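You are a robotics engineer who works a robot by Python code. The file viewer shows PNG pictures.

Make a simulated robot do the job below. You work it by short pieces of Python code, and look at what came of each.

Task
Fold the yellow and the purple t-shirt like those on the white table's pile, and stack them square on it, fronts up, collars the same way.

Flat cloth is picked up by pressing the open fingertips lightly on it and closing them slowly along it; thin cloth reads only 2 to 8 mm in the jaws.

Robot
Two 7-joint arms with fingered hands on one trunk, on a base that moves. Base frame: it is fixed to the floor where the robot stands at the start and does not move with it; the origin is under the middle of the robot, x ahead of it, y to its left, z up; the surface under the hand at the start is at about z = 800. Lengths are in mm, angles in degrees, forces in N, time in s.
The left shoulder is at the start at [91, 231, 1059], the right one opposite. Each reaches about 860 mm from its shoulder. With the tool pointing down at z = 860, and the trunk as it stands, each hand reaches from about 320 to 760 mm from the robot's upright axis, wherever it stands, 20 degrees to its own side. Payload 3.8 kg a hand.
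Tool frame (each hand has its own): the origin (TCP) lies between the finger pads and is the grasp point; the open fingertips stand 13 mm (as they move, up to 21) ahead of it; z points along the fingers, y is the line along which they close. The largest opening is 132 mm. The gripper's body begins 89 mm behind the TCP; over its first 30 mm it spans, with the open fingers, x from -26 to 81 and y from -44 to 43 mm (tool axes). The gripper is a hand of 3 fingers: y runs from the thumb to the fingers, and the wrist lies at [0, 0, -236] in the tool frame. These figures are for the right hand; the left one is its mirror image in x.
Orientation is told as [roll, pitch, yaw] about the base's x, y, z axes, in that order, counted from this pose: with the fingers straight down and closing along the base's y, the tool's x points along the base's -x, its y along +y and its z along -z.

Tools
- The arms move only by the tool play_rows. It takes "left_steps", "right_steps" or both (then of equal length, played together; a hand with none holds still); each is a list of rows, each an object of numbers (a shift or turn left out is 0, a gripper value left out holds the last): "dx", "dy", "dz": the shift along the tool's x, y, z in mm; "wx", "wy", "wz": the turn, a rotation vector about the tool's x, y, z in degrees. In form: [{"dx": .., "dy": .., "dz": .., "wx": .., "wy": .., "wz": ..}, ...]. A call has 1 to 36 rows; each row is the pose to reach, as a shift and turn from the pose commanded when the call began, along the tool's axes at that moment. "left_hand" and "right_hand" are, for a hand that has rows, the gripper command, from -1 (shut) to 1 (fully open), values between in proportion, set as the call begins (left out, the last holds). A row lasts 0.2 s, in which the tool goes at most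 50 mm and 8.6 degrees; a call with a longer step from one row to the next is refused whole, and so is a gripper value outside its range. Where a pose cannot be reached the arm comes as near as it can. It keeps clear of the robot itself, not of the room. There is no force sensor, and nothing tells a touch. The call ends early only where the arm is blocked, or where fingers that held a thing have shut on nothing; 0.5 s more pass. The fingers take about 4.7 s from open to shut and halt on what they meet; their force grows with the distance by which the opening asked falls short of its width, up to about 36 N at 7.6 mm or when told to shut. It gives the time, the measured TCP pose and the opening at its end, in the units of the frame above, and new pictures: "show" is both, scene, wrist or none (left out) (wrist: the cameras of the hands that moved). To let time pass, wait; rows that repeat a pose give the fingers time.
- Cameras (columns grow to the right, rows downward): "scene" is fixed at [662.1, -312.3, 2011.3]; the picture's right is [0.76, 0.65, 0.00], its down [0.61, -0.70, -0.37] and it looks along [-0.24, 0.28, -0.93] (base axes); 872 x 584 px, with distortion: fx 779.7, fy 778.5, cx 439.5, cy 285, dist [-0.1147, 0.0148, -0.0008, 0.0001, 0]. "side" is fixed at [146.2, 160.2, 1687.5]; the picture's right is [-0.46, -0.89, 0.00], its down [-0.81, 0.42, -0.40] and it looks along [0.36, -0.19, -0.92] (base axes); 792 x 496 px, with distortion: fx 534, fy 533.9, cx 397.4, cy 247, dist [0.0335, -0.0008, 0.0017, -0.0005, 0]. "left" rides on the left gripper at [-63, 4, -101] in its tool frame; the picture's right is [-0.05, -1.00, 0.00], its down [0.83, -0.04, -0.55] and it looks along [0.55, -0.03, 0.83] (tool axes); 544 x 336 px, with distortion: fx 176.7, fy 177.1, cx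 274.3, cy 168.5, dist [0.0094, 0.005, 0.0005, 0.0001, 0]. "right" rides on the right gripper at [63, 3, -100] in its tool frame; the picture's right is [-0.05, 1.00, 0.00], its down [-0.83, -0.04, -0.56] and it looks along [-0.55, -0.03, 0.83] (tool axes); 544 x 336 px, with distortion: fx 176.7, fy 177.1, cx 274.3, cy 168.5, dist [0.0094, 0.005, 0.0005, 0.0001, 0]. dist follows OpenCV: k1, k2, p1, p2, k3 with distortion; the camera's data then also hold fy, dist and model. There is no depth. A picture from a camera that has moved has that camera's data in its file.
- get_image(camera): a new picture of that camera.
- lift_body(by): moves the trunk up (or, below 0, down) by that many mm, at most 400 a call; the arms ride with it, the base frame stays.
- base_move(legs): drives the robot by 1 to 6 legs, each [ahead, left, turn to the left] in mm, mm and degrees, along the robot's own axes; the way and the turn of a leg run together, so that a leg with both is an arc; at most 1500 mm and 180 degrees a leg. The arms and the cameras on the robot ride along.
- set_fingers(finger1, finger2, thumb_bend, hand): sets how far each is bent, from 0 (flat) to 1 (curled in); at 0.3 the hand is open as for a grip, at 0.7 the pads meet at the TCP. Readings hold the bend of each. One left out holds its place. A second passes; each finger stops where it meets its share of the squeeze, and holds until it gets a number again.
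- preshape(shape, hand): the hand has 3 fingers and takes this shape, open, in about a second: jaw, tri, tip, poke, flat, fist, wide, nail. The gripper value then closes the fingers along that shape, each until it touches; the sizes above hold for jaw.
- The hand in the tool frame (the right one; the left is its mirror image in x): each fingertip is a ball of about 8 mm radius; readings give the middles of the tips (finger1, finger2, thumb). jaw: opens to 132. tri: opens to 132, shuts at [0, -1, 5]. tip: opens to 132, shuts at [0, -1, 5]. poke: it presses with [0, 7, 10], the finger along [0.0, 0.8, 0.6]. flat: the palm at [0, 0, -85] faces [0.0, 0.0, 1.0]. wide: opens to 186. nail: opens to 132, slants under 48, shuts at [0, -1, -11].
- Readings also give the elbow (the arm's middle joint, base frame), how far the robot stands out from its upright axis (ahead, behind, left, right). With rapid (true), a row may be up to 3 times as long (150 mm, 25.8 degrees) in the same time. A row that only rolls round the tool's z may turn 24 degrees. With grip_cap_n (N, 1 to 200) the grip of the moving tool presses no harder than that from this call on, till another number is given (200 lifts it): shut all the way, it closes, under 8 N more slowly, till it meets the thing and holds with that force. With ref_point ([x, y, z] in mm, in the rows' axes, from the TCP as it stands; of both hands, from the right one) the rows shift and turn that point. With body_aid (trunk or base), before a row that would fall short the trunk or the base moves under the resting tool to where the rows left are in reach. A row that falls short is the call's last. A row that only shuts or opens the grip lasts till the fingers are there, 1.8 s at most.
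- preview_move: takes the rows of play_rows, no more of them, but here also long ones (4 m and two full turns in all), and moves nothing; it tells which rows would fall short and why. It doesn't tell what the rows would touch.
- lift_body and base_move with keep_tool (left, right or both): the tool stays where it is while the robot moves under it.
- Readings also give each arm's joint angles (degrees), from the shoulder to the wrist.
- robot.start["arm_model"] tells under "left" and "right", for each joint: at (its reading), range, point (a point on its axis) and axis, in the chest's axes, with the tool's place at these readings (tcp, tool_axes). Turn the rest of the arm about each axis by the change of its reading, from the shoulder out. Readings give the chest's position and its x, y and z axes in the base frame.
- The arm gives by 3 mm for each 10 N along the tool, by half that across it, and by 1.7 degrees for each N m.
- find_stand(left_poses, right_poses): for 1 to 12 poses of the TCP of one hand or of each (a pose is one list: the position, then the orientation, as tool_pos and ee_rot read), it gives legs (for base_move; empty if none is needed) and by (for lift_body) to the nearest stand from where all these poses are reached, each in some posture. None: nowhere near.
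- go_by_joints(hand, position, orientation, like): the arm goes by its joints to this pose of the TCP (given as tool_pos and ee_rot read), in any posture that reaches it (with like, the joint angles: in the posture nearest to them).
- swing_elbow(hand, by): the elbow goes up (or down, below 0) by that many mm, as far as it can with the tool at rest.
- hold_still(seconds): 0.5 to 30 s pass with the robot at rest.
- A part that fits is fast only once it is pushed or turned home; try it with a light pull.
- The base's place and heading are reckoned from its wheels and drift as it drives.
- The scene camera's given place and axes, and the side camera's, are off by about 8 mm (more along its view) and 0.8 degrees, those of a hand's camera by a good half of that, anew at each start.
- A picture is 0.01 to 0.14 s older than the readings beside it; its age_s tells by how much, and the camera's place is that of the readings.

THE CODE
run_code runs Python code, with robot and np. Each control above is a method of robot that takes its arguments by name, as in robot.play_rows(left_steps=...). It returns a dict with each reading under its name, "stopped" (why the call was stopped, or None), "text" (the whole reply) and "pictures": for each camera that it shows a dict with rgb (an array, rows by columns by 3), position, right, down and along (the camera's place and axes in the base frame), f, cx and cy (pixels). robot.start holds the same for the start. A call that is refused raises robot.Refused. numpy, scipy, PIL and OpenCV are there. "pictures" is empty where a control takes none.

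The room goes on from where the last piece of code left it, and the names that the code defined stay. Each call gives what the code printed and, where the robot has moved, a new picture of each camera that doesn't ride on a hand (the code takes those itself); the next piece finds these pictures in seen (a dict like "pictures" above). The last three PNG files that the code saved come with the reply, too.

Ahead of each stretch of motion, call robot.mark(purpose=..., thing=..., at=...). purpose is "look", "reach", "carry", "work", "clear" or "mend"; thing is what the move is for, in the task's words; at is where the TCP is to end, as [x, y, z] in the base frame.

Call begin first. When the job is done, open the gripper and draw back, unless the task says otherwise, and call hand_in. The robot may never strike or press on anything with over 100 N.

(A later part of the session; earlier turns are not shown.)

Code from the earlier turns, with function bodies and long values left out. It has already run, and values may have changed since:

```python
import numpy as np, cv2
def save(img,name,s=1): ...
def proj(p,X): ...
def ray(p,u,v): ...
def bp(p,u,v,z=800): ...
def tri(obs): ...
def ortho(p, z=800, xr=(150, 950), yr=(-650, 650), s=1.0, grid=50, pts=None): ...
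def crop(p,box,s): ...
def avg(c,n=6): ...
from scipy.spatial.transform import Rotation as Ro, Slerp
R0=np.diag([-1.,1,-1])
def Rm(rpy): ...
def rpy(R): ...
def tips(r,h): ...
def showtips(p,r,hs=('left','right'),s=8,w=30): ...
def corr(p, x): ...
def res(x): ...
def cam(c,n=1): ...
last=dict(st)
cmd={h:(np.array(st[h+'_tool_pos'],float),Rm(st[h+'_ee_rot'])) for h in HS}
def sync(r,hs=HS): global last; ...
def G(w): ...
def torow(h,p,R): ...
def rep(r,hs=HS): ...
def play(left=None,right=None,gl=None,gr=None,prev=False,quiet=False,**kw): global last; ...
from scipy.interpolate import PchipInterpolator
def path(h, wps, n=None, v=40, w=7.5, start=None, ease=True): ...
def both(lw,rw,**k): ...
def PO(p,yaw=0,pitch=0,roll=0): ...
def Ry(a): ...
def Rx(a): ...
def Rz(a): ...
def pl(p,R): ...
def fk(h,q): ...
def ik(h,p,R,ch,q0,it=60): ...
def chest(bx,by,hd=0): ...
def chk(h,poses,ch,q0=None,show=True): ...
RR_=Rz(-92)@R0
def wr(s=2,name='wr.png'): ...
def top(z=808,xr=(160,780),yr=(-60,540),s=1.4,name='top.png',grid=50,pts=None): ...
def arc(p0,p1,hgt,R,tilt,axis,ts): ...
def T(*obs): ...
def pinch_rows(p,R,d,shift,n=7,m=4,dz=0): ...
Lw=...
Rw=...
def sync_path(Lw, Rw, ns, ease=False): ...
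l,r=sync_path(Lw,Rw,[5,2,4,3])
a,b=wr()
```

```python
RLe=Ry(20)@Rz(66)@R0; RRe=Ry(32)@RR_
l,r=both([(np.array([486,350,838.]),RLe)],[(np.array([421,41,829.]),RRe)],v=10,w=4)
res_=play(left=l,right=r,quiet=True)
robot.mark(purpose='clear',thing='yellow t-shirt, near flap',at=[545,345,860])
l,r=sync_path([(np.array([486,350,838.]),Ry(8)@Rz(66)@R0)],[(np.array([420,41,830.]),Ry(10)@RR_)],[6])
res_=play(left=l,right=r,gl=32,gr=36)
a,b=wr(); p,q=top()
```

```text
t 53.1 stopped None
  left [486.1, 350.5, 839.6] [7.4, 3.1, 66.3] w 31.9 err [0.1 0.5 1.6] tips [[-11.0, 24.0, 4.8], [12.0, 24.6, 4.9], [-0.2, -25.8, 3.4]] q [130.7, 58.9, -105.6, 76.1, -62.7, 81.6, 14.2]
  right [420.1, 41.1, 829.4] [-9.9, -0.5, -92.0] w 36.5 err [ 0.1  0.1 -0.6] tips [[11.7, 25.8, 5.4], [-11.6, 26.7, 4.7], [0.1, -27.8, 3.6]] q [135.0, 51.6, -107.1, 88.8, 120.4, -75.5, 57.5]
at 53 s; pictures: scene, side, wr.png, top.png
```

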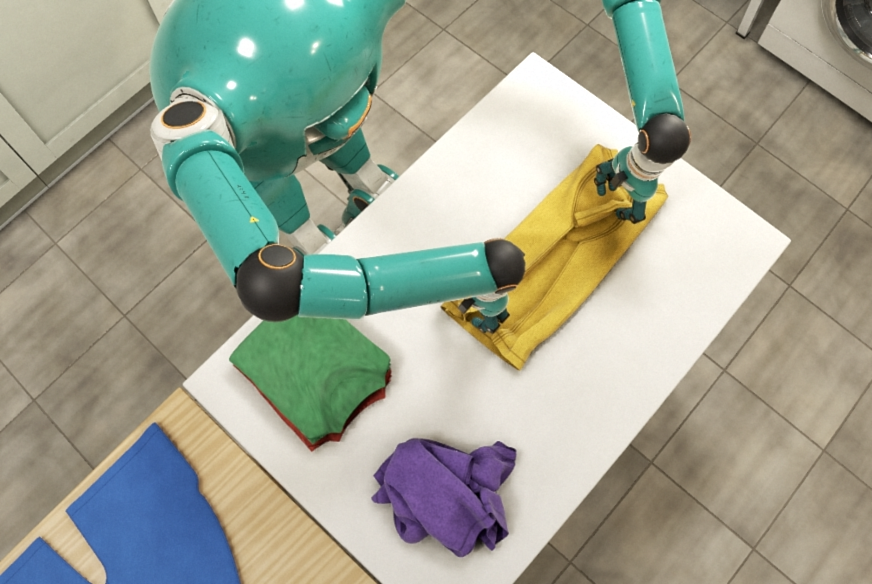

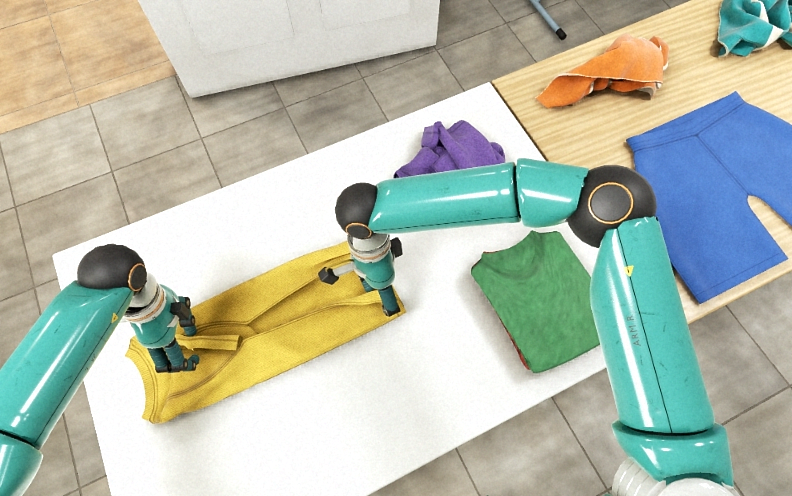

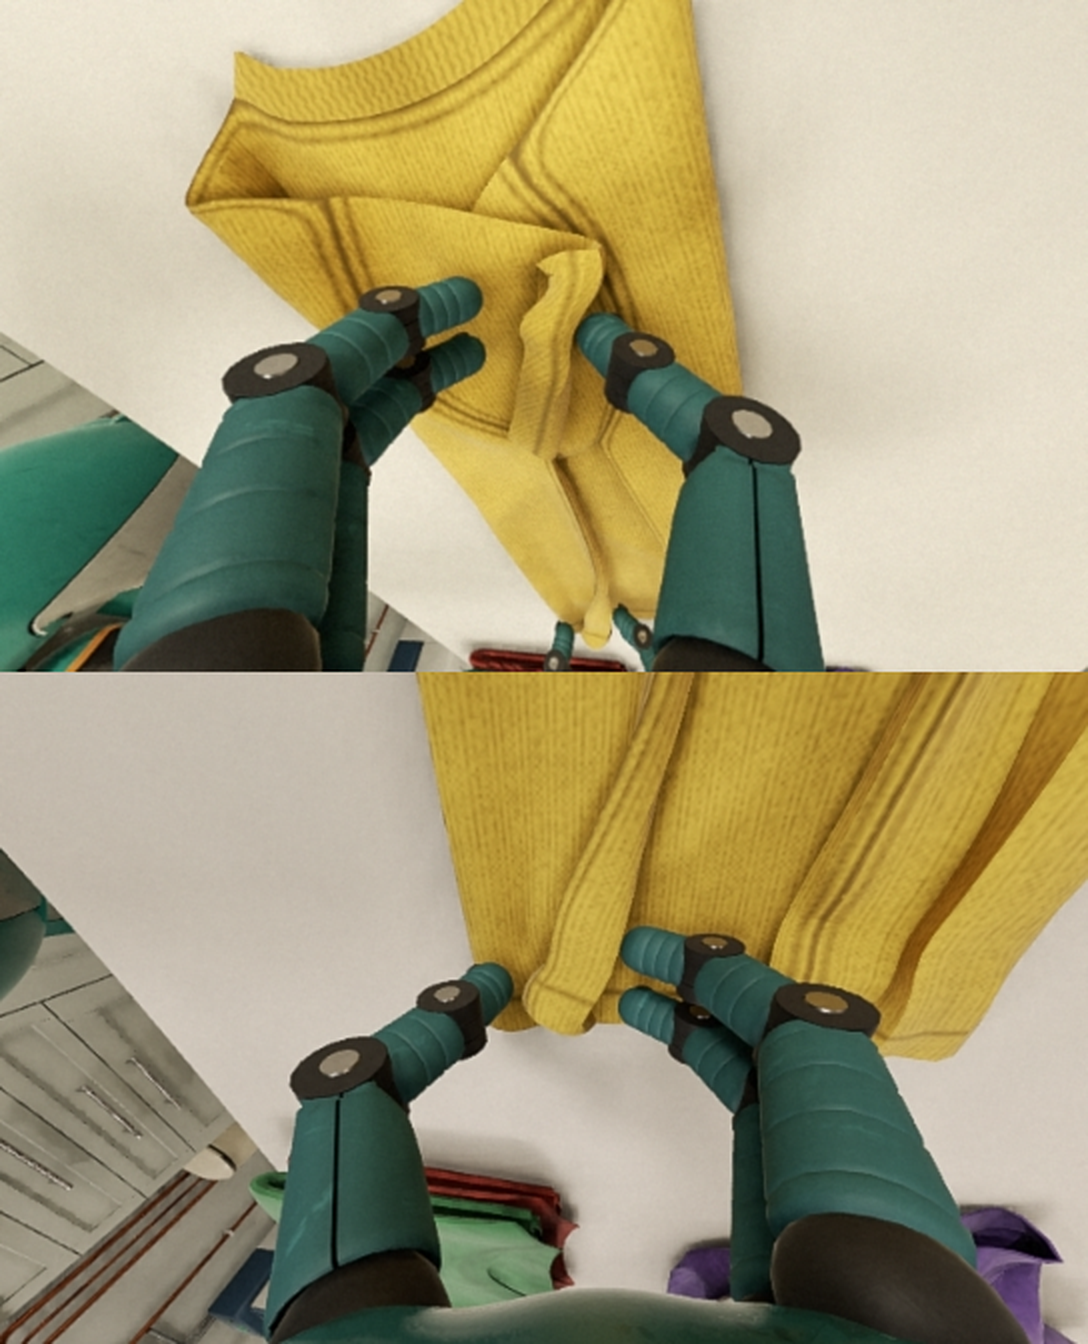

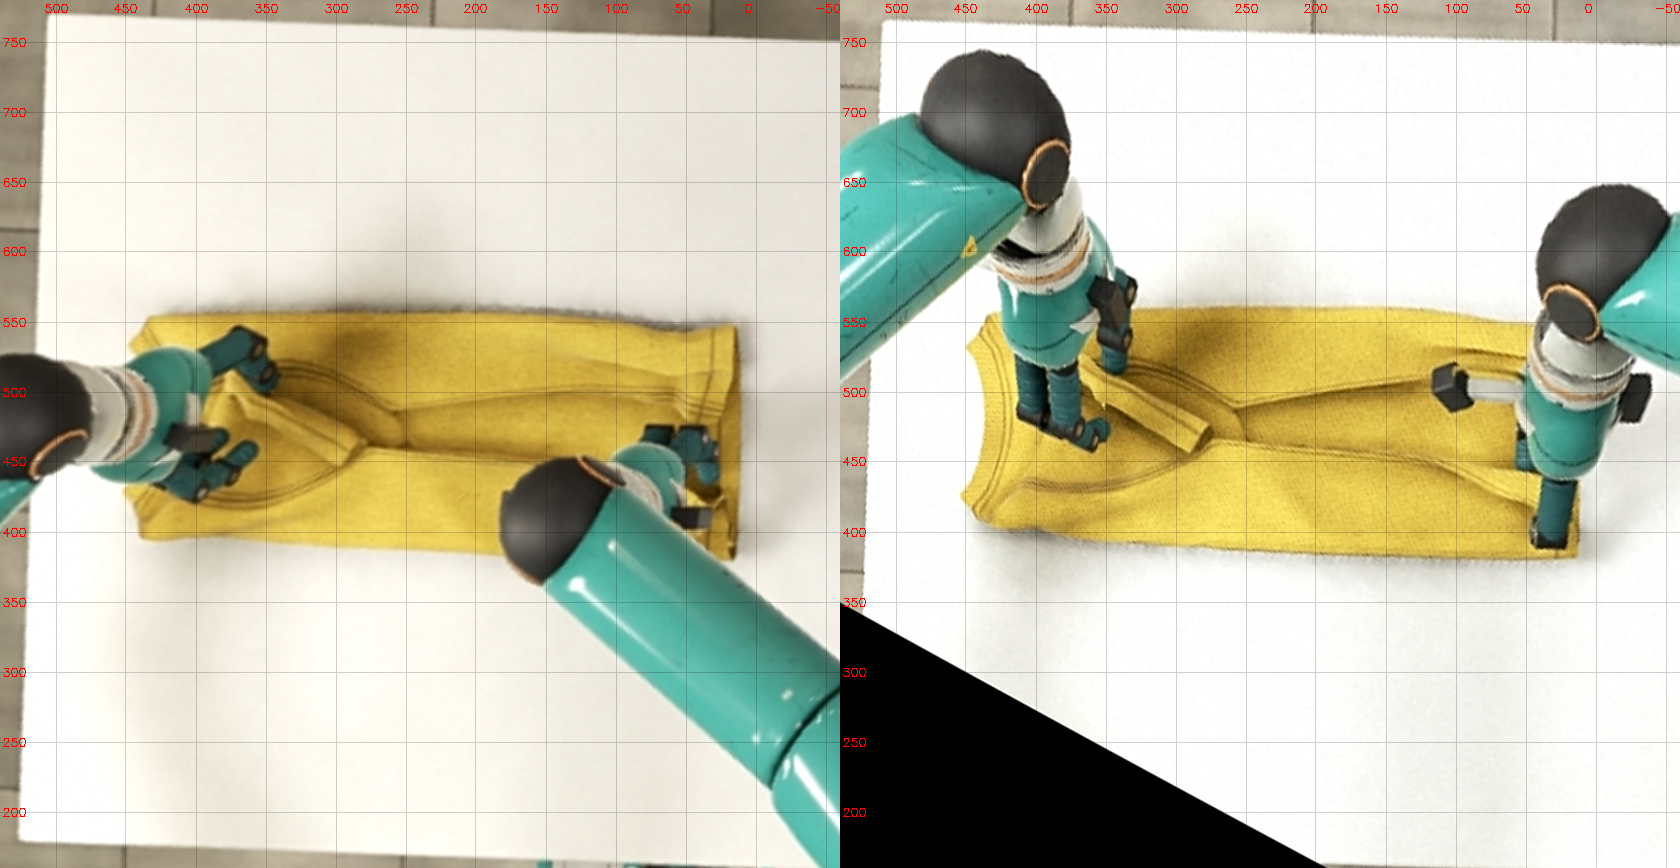

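```python
def tiltR(R,d,ang):
    # lean the hand so that the wrist goes toward direction d (horizontal) by ang degrees
    d=np.array([d[0],d[1],0.]);d/=np.linalg.norm(d); ax=np.cross([0,0,1.],d)
    return Ro.from_rotvec(np.radians(ang)*ax).as_matrix()@R
dL=np.array([.91,-.41,0]); RLs=tiltR(Rz(66)@R0,dL,-15); RRs=Ry(-18)@RR_
p0=np.array([486,350,841.])
Lw=[(p0+dL*10,RLs),(p0+dL*62+[0,0,-1],RLs),(p0+dL*75+[0,0,50],RLs)]
Rw=[(np.array([428,39,834.]),RRs),(np.array([476,39,833.]),RRs),(np.array([488,39,885.]),RRs)]
l,r=sync_path(Lw,Rw,[4,5,3])
res_=play(left=l,right=r)
a,b=wr(); p,q=top()
```

```text
t 56.0 stopped None
  left [554.1, 319.6, 892.2] [-14.9, 0.2, 65.8] w 31.9 err [-0.1  0.4  1.2] tips [[-11.0, 24.0, 4.8], [12.0, 24.6, 4.9], [-0.2, -25.8, 3.4]] q [134.8, 62.3, -102.6, 81.1, -72.4, 66.4, 19.6]
  right [488.1, 39.1, 884.7] [17.7, 0.6, -91.9] w 36.5 err [ 0.1  0.1 -0.3] tips [[11.7, 25.8, 5.4], [-11.6, 26.7, 4.7], [-0.4, -27.2, 4.0]] q [145.2, 56.4, -111.2, 99.9, 98.7, -62.5, 71.7]
at 56 s; pictures: scene, side, wr.png, top.png
```

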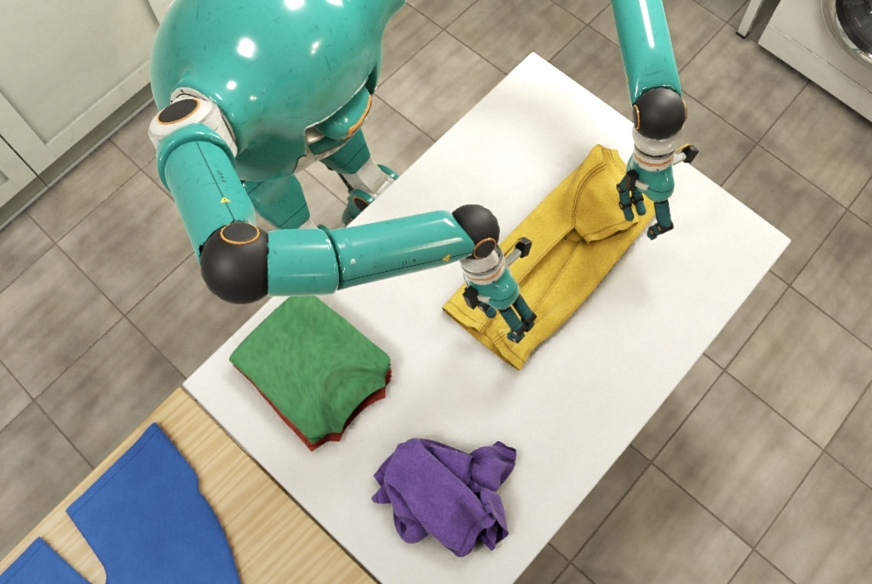

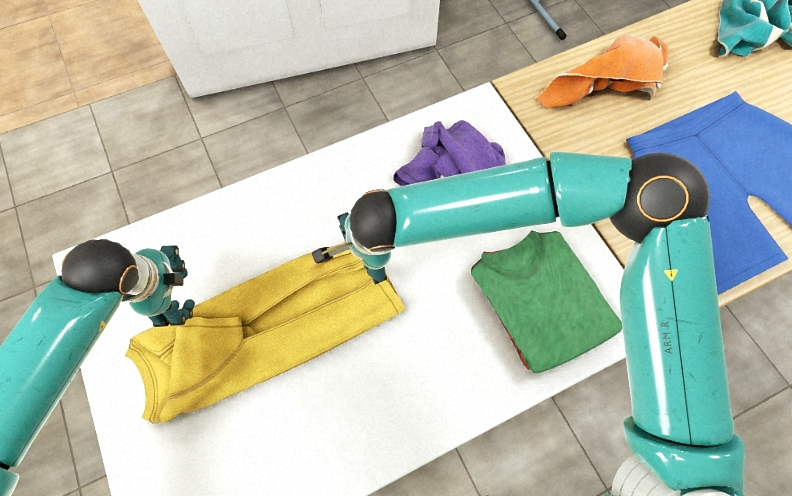

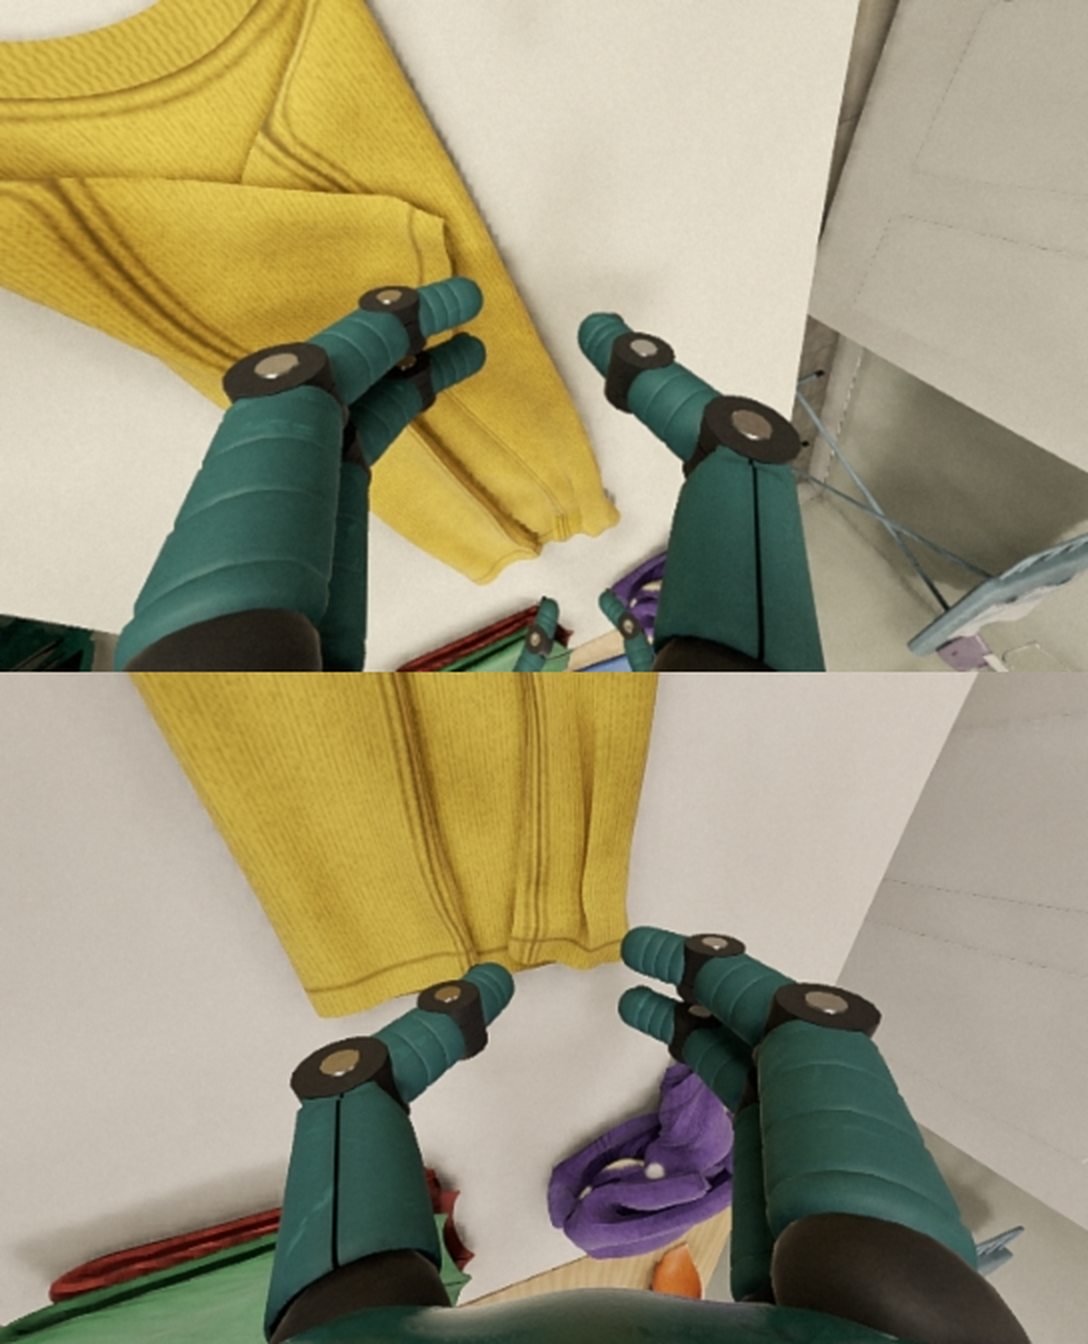

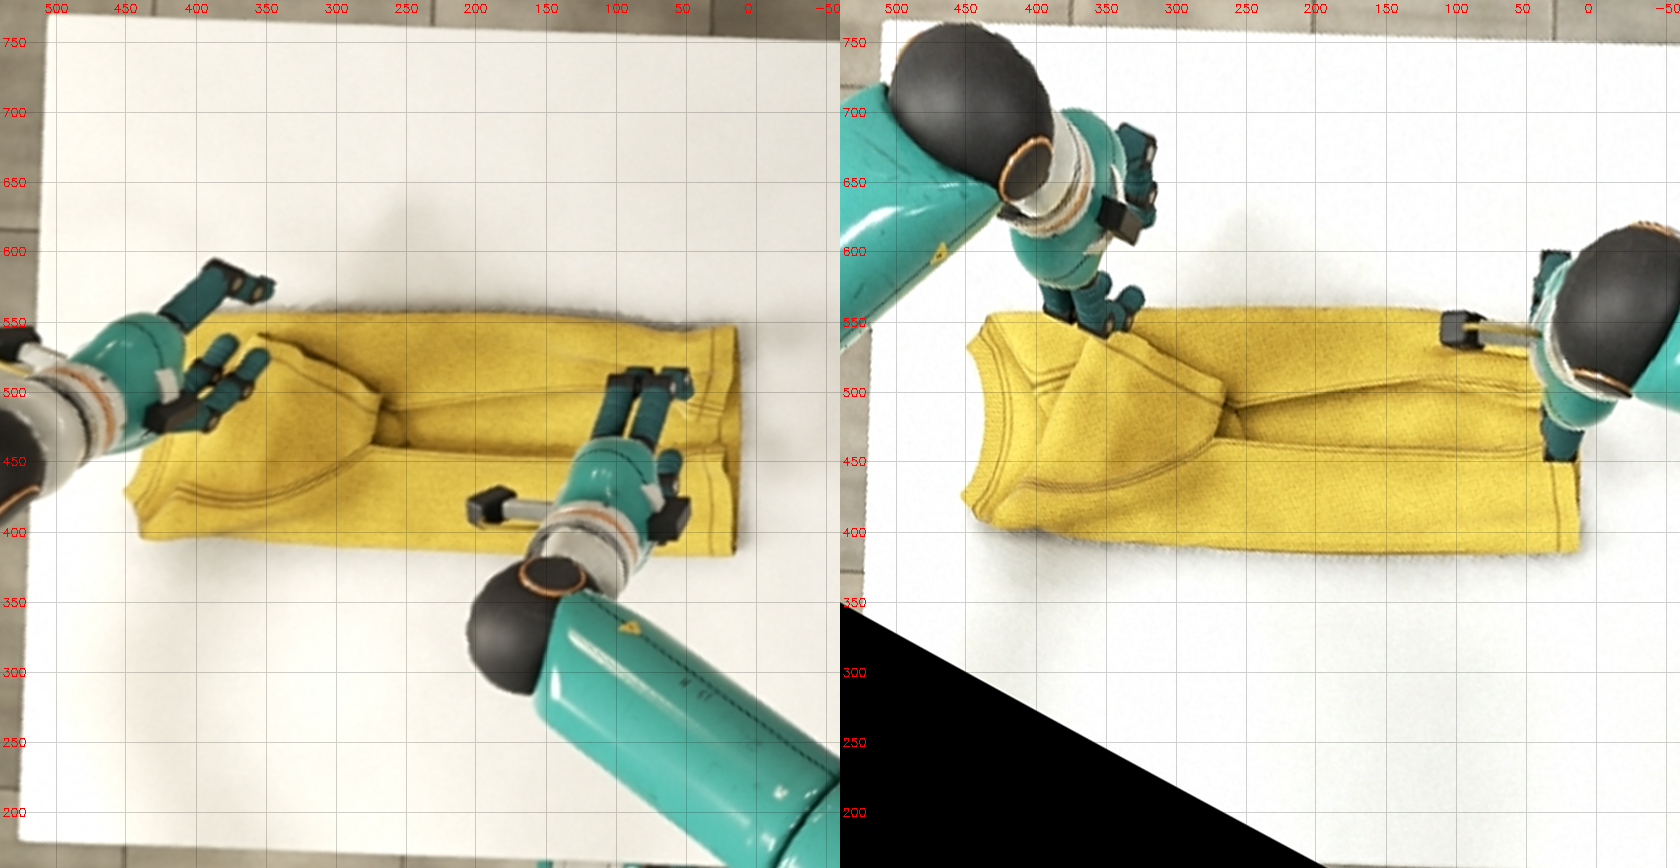

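```python
def segd(a0,a1,b0,b1):
    t=np.linspace(0,1,15)[:,None]; A=a0+(a1-a0)*t; B=b0+(b1-b0)*t
    return np.linalg.norm(A[:,None]-B[None],axis=2).min()
def chk2(Lp,Rp,ch,ql=None,qr=None):
    ol=chk('left',Lp,ch,ql,False); orr=chk('right',Rp,ch,qr,False)
    for (el,ql,pl_),(er,qr,pr),a,b in zip(ol,orr,Lp,Rp):
        sl=[(pl_[1],pl_[3]),(pl_[3],pl_[5]),(pl_[5],np.array(a[0])-a[1][:,2]*90)]; sr=[(pr[1],pr[3]),(pr[3],pr[5]),(pr[5],np.array(b[0])-b[1][:,2]*90)]
        d=min(segd(*x,*y) for x in sl for y in sr)
        print('  ',np.array(a[0]).round(),np.array(b[0]).round(),'e %.0f %.0f'%(el,er),'d %.0f'%d,ql.round(),qr.round())
RHl=Ry(6)@Rz(-2)@R0; RHr=Ry(-12)@Rz(-2)@R0
Lp=[((528,28,818),RHl),((533,230,1010),RHl),((538,415,840),Rx(-12)@RHl),((538,470,845),RHl)]
Rp=[((406,30,818),RHr),((411,232,1010),RHr),((416,417,840),Rx(-12)@RHr),((416,472,845),RHr)]
for base in [(-5,190,0),(-20,170,0),(-30,200,0),(-5,220,0)]:
    print(base); chk2(Lp,Rp,chest(*base))
r=robot.find_stand(left_poses=[pl(*x) for x in Lp],right_poses=[pl(*x) for x in Rp]); print(r['text'])
p,q=cam('scene',3),cam('side',3)
save(np.hstack([ortho(p,z=815,xr=(360,580),yr=(-20,480),s=2.2,grid=20).transpose(1,0,2)[::-1][::-1] if False else ortho(p,z=815,xr=(360,580),yr=(-20,480),s=3,grid=20)]),'a.png')
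save(ortho(q,z=815,xr=(360,580),yr=(-20,480),s=3,grid=20),'b.png')
```

```text
(-5, 190, 0)
   [528  28 818] [406  30 818] e 0 0 d 150 [131.   4. -93.  37. -65.  86. -34.] [ 145.   72. -116.  139.   84.  -61.    6.]
   [ 533  230 1010] [ 411  232 1010] e 0 0 d 150 [144.  44. -89.  71. -59.  99. -34.] [163.  42. -96. 104. 120. -77.   1.]
   [538 415 840] [416 417 840] e 0 0 d 119 [121.  75. -91.  93. -64.  77. -53.] [ 150.   -7. -104.   55.  117.  -82.   -3.]
   [538 470 845] [416 472 845] e 0 0 d 115 [124.  76. -95.  92. -72.  85. -52.] [ 149.   -8. -101.   52.  116.  -73.   -2.]
(-20, 170, 0)
   [528  28 818] [406  30 818] e 0 0 d 150 [131.   7. -94.  38. -65.  86. -36.] [ 144.   68. -115.  134.   86.  -61.    6.]
   [ 533  230 1010] [ 411  232 1010] e 0 0 d 142 [143.  45. -90.  69. -59. 100. -37.] [161.  39. -96.  99. 120. -79.  -1.]
   [538 415 840] [416 417 840] e 0 0 d 106 [121.  75. -92.  88. -64.  78. -58.] [ 148.  -14. -104.   41.  117.  -86.  -10.]
   [538 470 845] [416 472 845] e 0 0 d 101 [124.  76. -96.  87. -71.  85. -57.] [ 147.  -16. -100.   36.  116.  -78.  -10.]
(-30, 200, 0)
   [528  28 818] [406  30 818] e 8 0 d 133 [130. -11. -93.   4. -65.  93. -50.] [ 144.   73. -116.  134.   85.  -61.    0.]
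   [ 533  230 1010] [ 411  232 1010] e 54 0 d 61 [ 143.   10. -145.    4.  -14.  113.  -68.] [161.  44. -98. 102. 119. -78.  -3.]
   [538 415 840] [416 417 840] e 83 0 d 24 [ 119.   30. -112.    4.  -41.  113.  -93.] [ 148.   -6. -104.   53.  116.  -82.   -7.]
   [538 470 845] [416 472 845] e 83 0 d 25 [ 120.   31. -138.    4.  -27.  113.  -95.] [ 147.   -7. -101.   50.  115.  -74.   -5.]
(-5, 220, 0)
   [528  28 818] [406  30 818] e 2 0 d 131 [131. -10. -93.  11. -65.  92. -44.] [ 145.   79. -118.  140.   83.  -62.    1.]
   [ 533  230 1010] [ 411  232 1010] e 0 0 d 150 [143.  39. -87.  67. -60. 100. -32.] [164.  48. -98. 109. 120. -77.  -0.]
   [538 415 840] [416 417 840] e 0 0 d 129 [120.  72. -88.  93. -66.  77. -49.] [ 151.   -1. -104.   66.  116.  -79.    0.]
   [538 470 845] [416 472 845] e 0 0 d 125 [123.  73. -92.  93. -72.  85. -48.] [ 150.   -1. -101.   64.  115.  -70.    2.]
legs: None
by: None
at 56 s; pictures: scene, side, a.png, b.png
```

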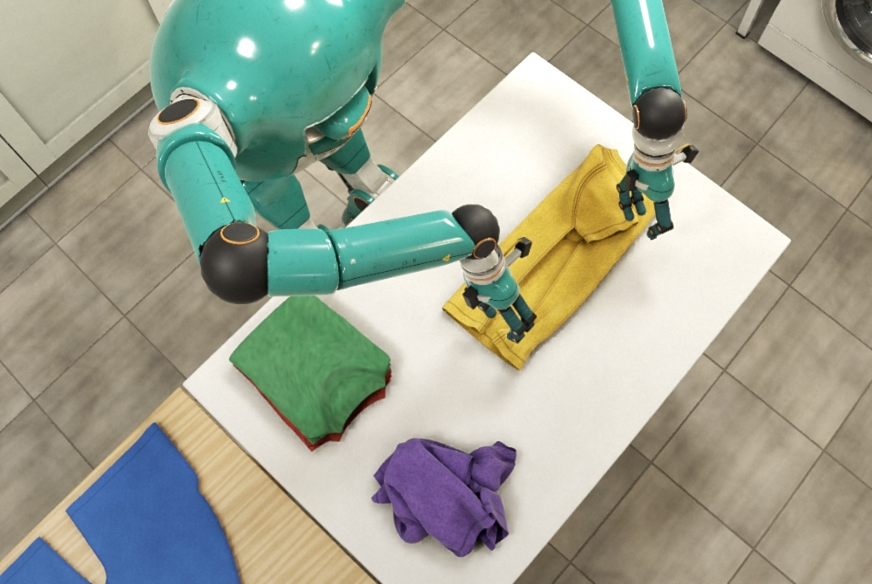

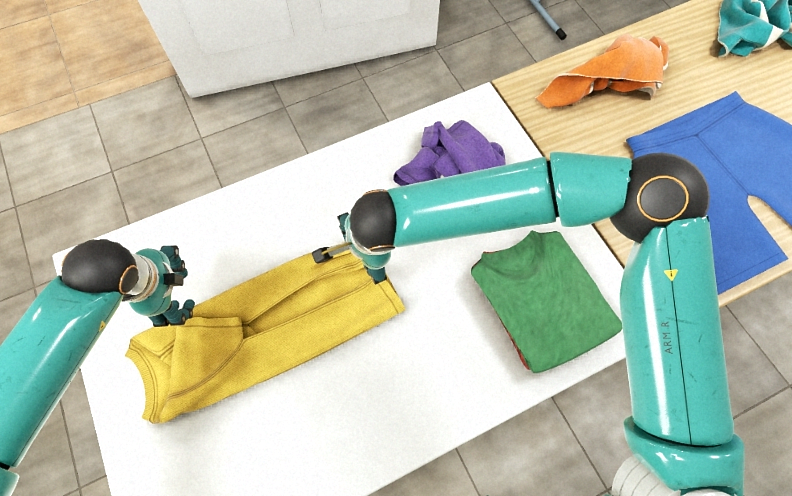

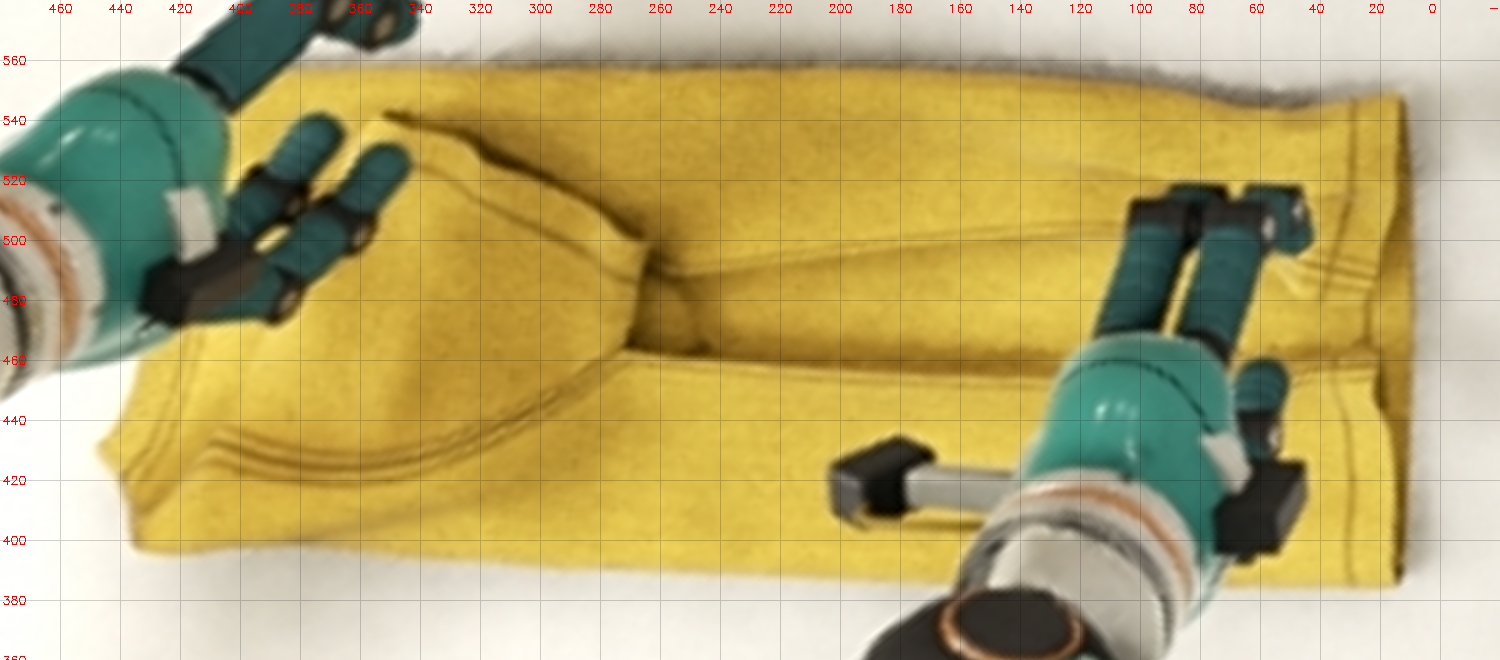

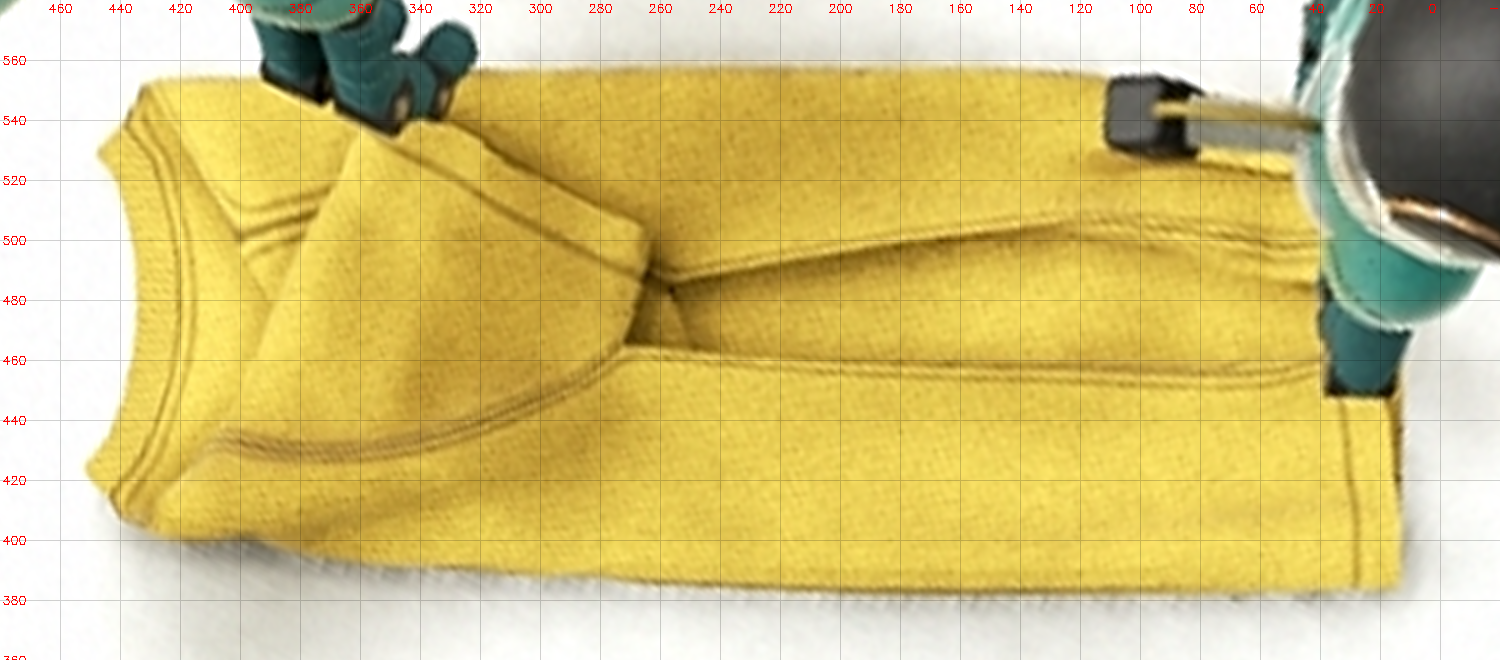

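```python
def fs(Lp=None,Rp=None):
    a={}
    if Lp: a['left_poses']=[pl(*x) for x in Lp]
    if Rp: a['right_poses']=[pl(*x) for x in Rp]
    r=robot.find_stand(**a); return r['text'].replace('\n',' ')
for i in range(4): print(i,fs(Lp[i:i+1],None),'|',fs(None,Rp[i:i+1]),'|',fs(Lp[i:i+1],Rp[i:i+1]))
print(fs(Lp,None),fs(None,Rp))
print(fs(Lp[:2],Rp[:2]),fs(Lp[1:],Rp[1:]))
```

```text
0 legs: [[75.0, -75.0, 0.0], [0.0, 0.0, -15.0]] by: 0.0 | legs: [] by: 0.0 | legs: [[75.0, -75.0, 0.0], [0.0, 0.0, -15.0]] by: 0.0
1 legs: [[75.0, 0.0, 0.0], [0.0, 0.0, -15.0]] by: 0.0 | legs: [[0.0, 75.0, 0.0]] by: 0.0 | legs: [[150.0, 0.0, 0.0]] by: 100.0
2 legs: [[75.0, 0.0, 0.0]] by: 0.0 | legs: [[0.0, 225.0, 0.0]] by: 0.0 | legs: [[75.0, 75.0, 0.0]] by: 0.0
3 legs: [[75.0, 75.0, 0.0]] by: 0.0 | legs: [[0.0, 150.0, 0.0], [0.0, 0.0, 15.0]] by: 0.0 | legs: [[75.0, 75.0, 0.0]] by: 0.0
legs: [[75.0, -75.0, 0.0], [0.0, 0.0, -15.0]] by: 0.0 legs: [[0.0, 225.0, 0.0]] by: 0.0
legs: [[225.0, -75.0, 0.0]] by: 100.0 legs: [[225.0, 0.0, 0.0], [0.0, 0.0, 15.0]] by: 100.0
at 56 s; pictures: scene, side
```

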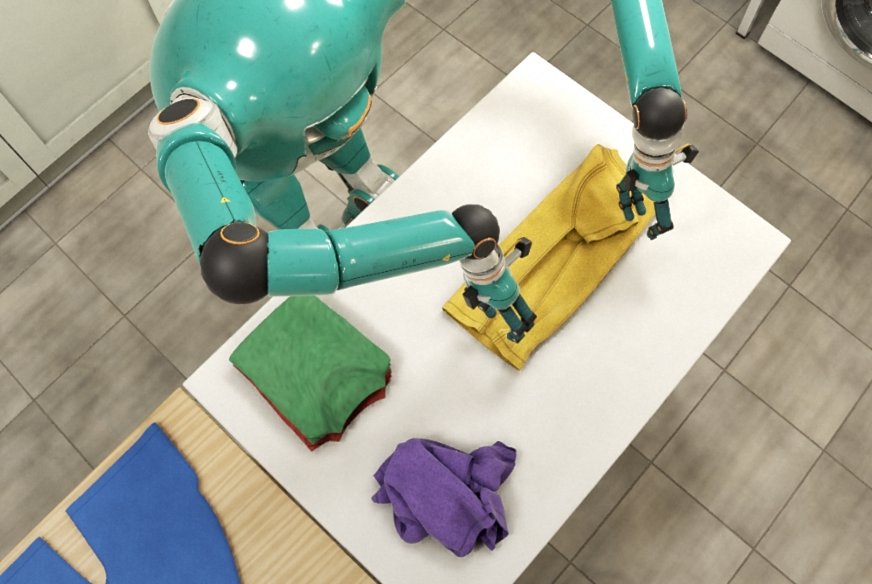

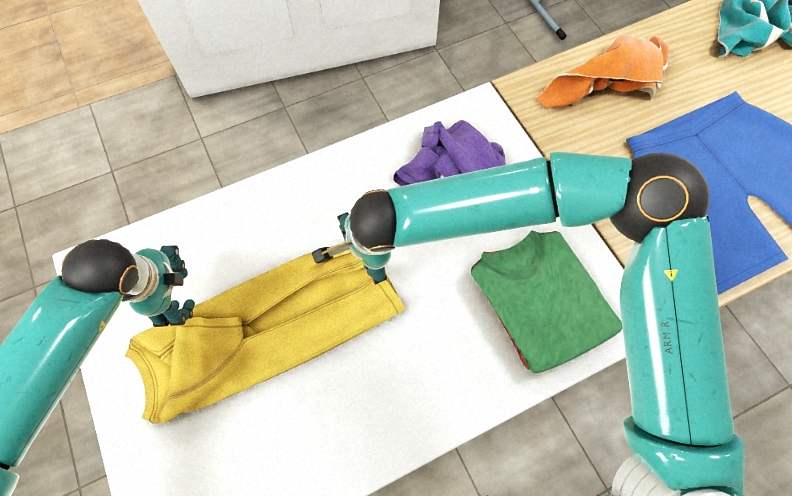

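```python
robot.mark(purpose='reach',thing='yellow t-shirt, hem',at=[406,30,820])
r_=robot.base_move(legs=[[94,42,0]]); sync(r_); rep(r_); print(r_['robot x, y, heading'],r_['chest position'],r_['text'][-200:])
Lw=[(np.array([560,150,900.]),Ry(3)@Rz(25)@R0),(np.array([528,28,850.]),RHl)]
Rw=[(np.array([440,40,890.]),Ry(-12)@Rz(-45)@R0),(np.array([406,30,850.]),RHr)]
Lall=Lw+[(np.array(x,float),R) for x,R in Lp]; Rall=Rw+[(np.array(x,float),R) for x,R in Rp]
_=play(left=Lall,right=Rall,prev=True)
```

```text
t 57.5 stopped None
  left [649.3, 363.0, 891.3] [-14.9, 0.2, 65.9] w 31.9 err [0. 0. 0.] tips [[-11.0, 24.0, 4.8], [12.0, 24.6, 4.9], [-0.2, -25.8, 3.4]] q [134.8, 62.3, -102.6, 81.2, -72.5, 66.4, 19.7]
  right [583.0, 82.4, 884.6] [17.7, 0.6, -91.9] w 36.5 err [0. 0. 0.] tips [[11.7, 25.8, 5.4], [-11.6, 26.7, 4.7], [-0.4, -27.2, 4.0]] q [145.2, 56.4, -111.2, 100.0, 98.6, -62.5, 71.8]
[-4.7, 186.2, 0.0] [43.9, 186.0, 1041.5] y, heading: [-4.7, 186.2, 0.0]
stands out: [710.0, 280.0, 460.0, 420.0]
chest position: [43.9, 186.0, 1041.5]
chest axes: [[0.8684, 0.0003, -0.4959], [-0.0006, 1.0, -0.0003], [0.4959, 0.0006, 0.8684]]
every row is in reach
left fingertips at the last pose, as now bent (base frame): [[549.0, 494.0, 839.0], [525.0, 495.0, 842.0], [536.0, 445.0, 842.0]]
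right fingertips at the last pose, as now bent (base frame): [[405.0, 498.0, 838.0], [429.0, 498.0, 843.0], [415.0, 445.0, 841.0]]
at 57 s; pictures: scene, side
```

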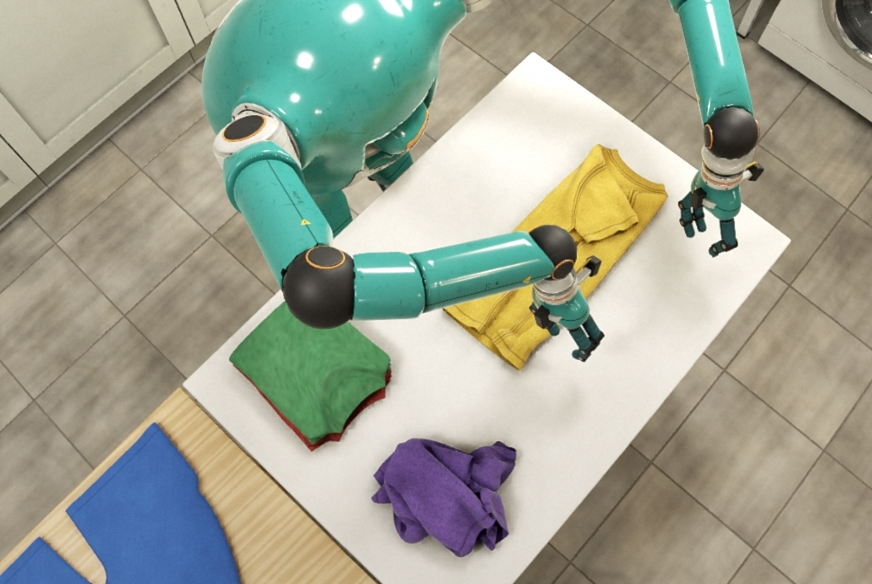

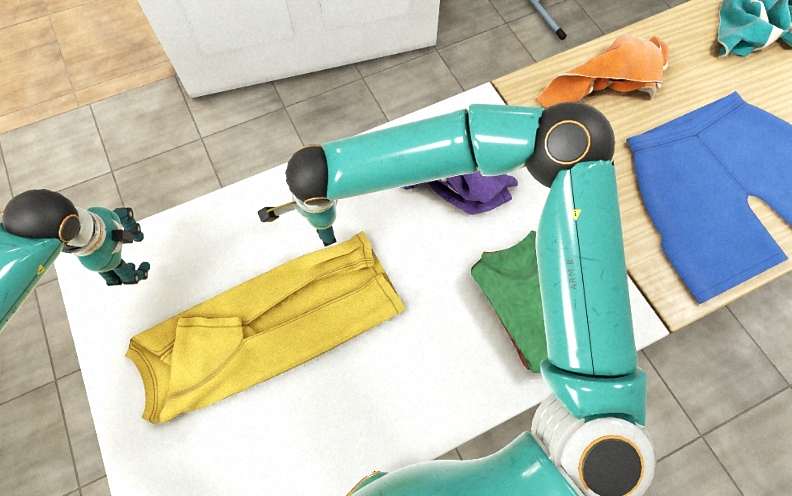

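```python
pL=np.array([526,29,815.]); pR=np.array([408,31,815.])
Lw=[(np.array([590,170,895.]),Ry(0)@Rz(28)@R0),(pL+[2,10,52],RHl),(pL+[0,0,30],RHl)]
Rw=[(np.array([470,45,888.]),Ry(-14)@Rz(-42)@R0),(pR+[2,2,52],RHr),(pR+[0,0,30],RHr)]
l,r=sync_path(Lw,Rw,[8,6,2])
play(left=l,right=r,prev=True)
res_=play(left=l,right=r,gl=35,gr=35)
a,b=wr()
save(np.hstack([ortho(a,z=815,xr=(440,620),yr=(-50,130),s=4,grid=20,pts=tips(last,'left')),ortho(b,z=815,xr=(320,500),yr=(-50,130),s=4,grid=20,pts=tips(last,'right'))]),'a.png')
```

```text
every row is in reach
left fingertips at the last pose, as now bent (base frame): [[537.0, 53.0, 839.0], [513.0, 53.0, 841.0], [523.0, 4.0, 841.0]]
right fingertips at the last pose, as now bent (base frame): [[398.0, 57.0, 838.0], [421.0, 57.0, 843.0], [407.0, 3.0, 841.0]]
t 61.1 stopped None
  left [525.3, 28.3, 845.2] [-0.1, 6.0, -2.1] w 34.5 err [-0.7 -0.7  0.2] tips [[-11.9, 24.8, 5.1], [12.5, 25.6, 5.0], [-0.2, -27.0, 4.6]] q [133.2, 6.2, -91.5, 38.9, -64.7, 88.7, -33.0]
  right [407.3, 30.5, 844.7] [0.3, -12.1, -2.0] w 35.1 err [-0.7 -0.5 -0.3] tips [[12.4, 25.2, 4.7], [-11.7, 25.9, 5.3], [-0.4, -27.2, 4.0]] q [145.7, 73.2, -111.4, 137.5, 89.0, -65.1, 3.4]
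at 61 s; pictures: scene, side, wr.png, a.png
```

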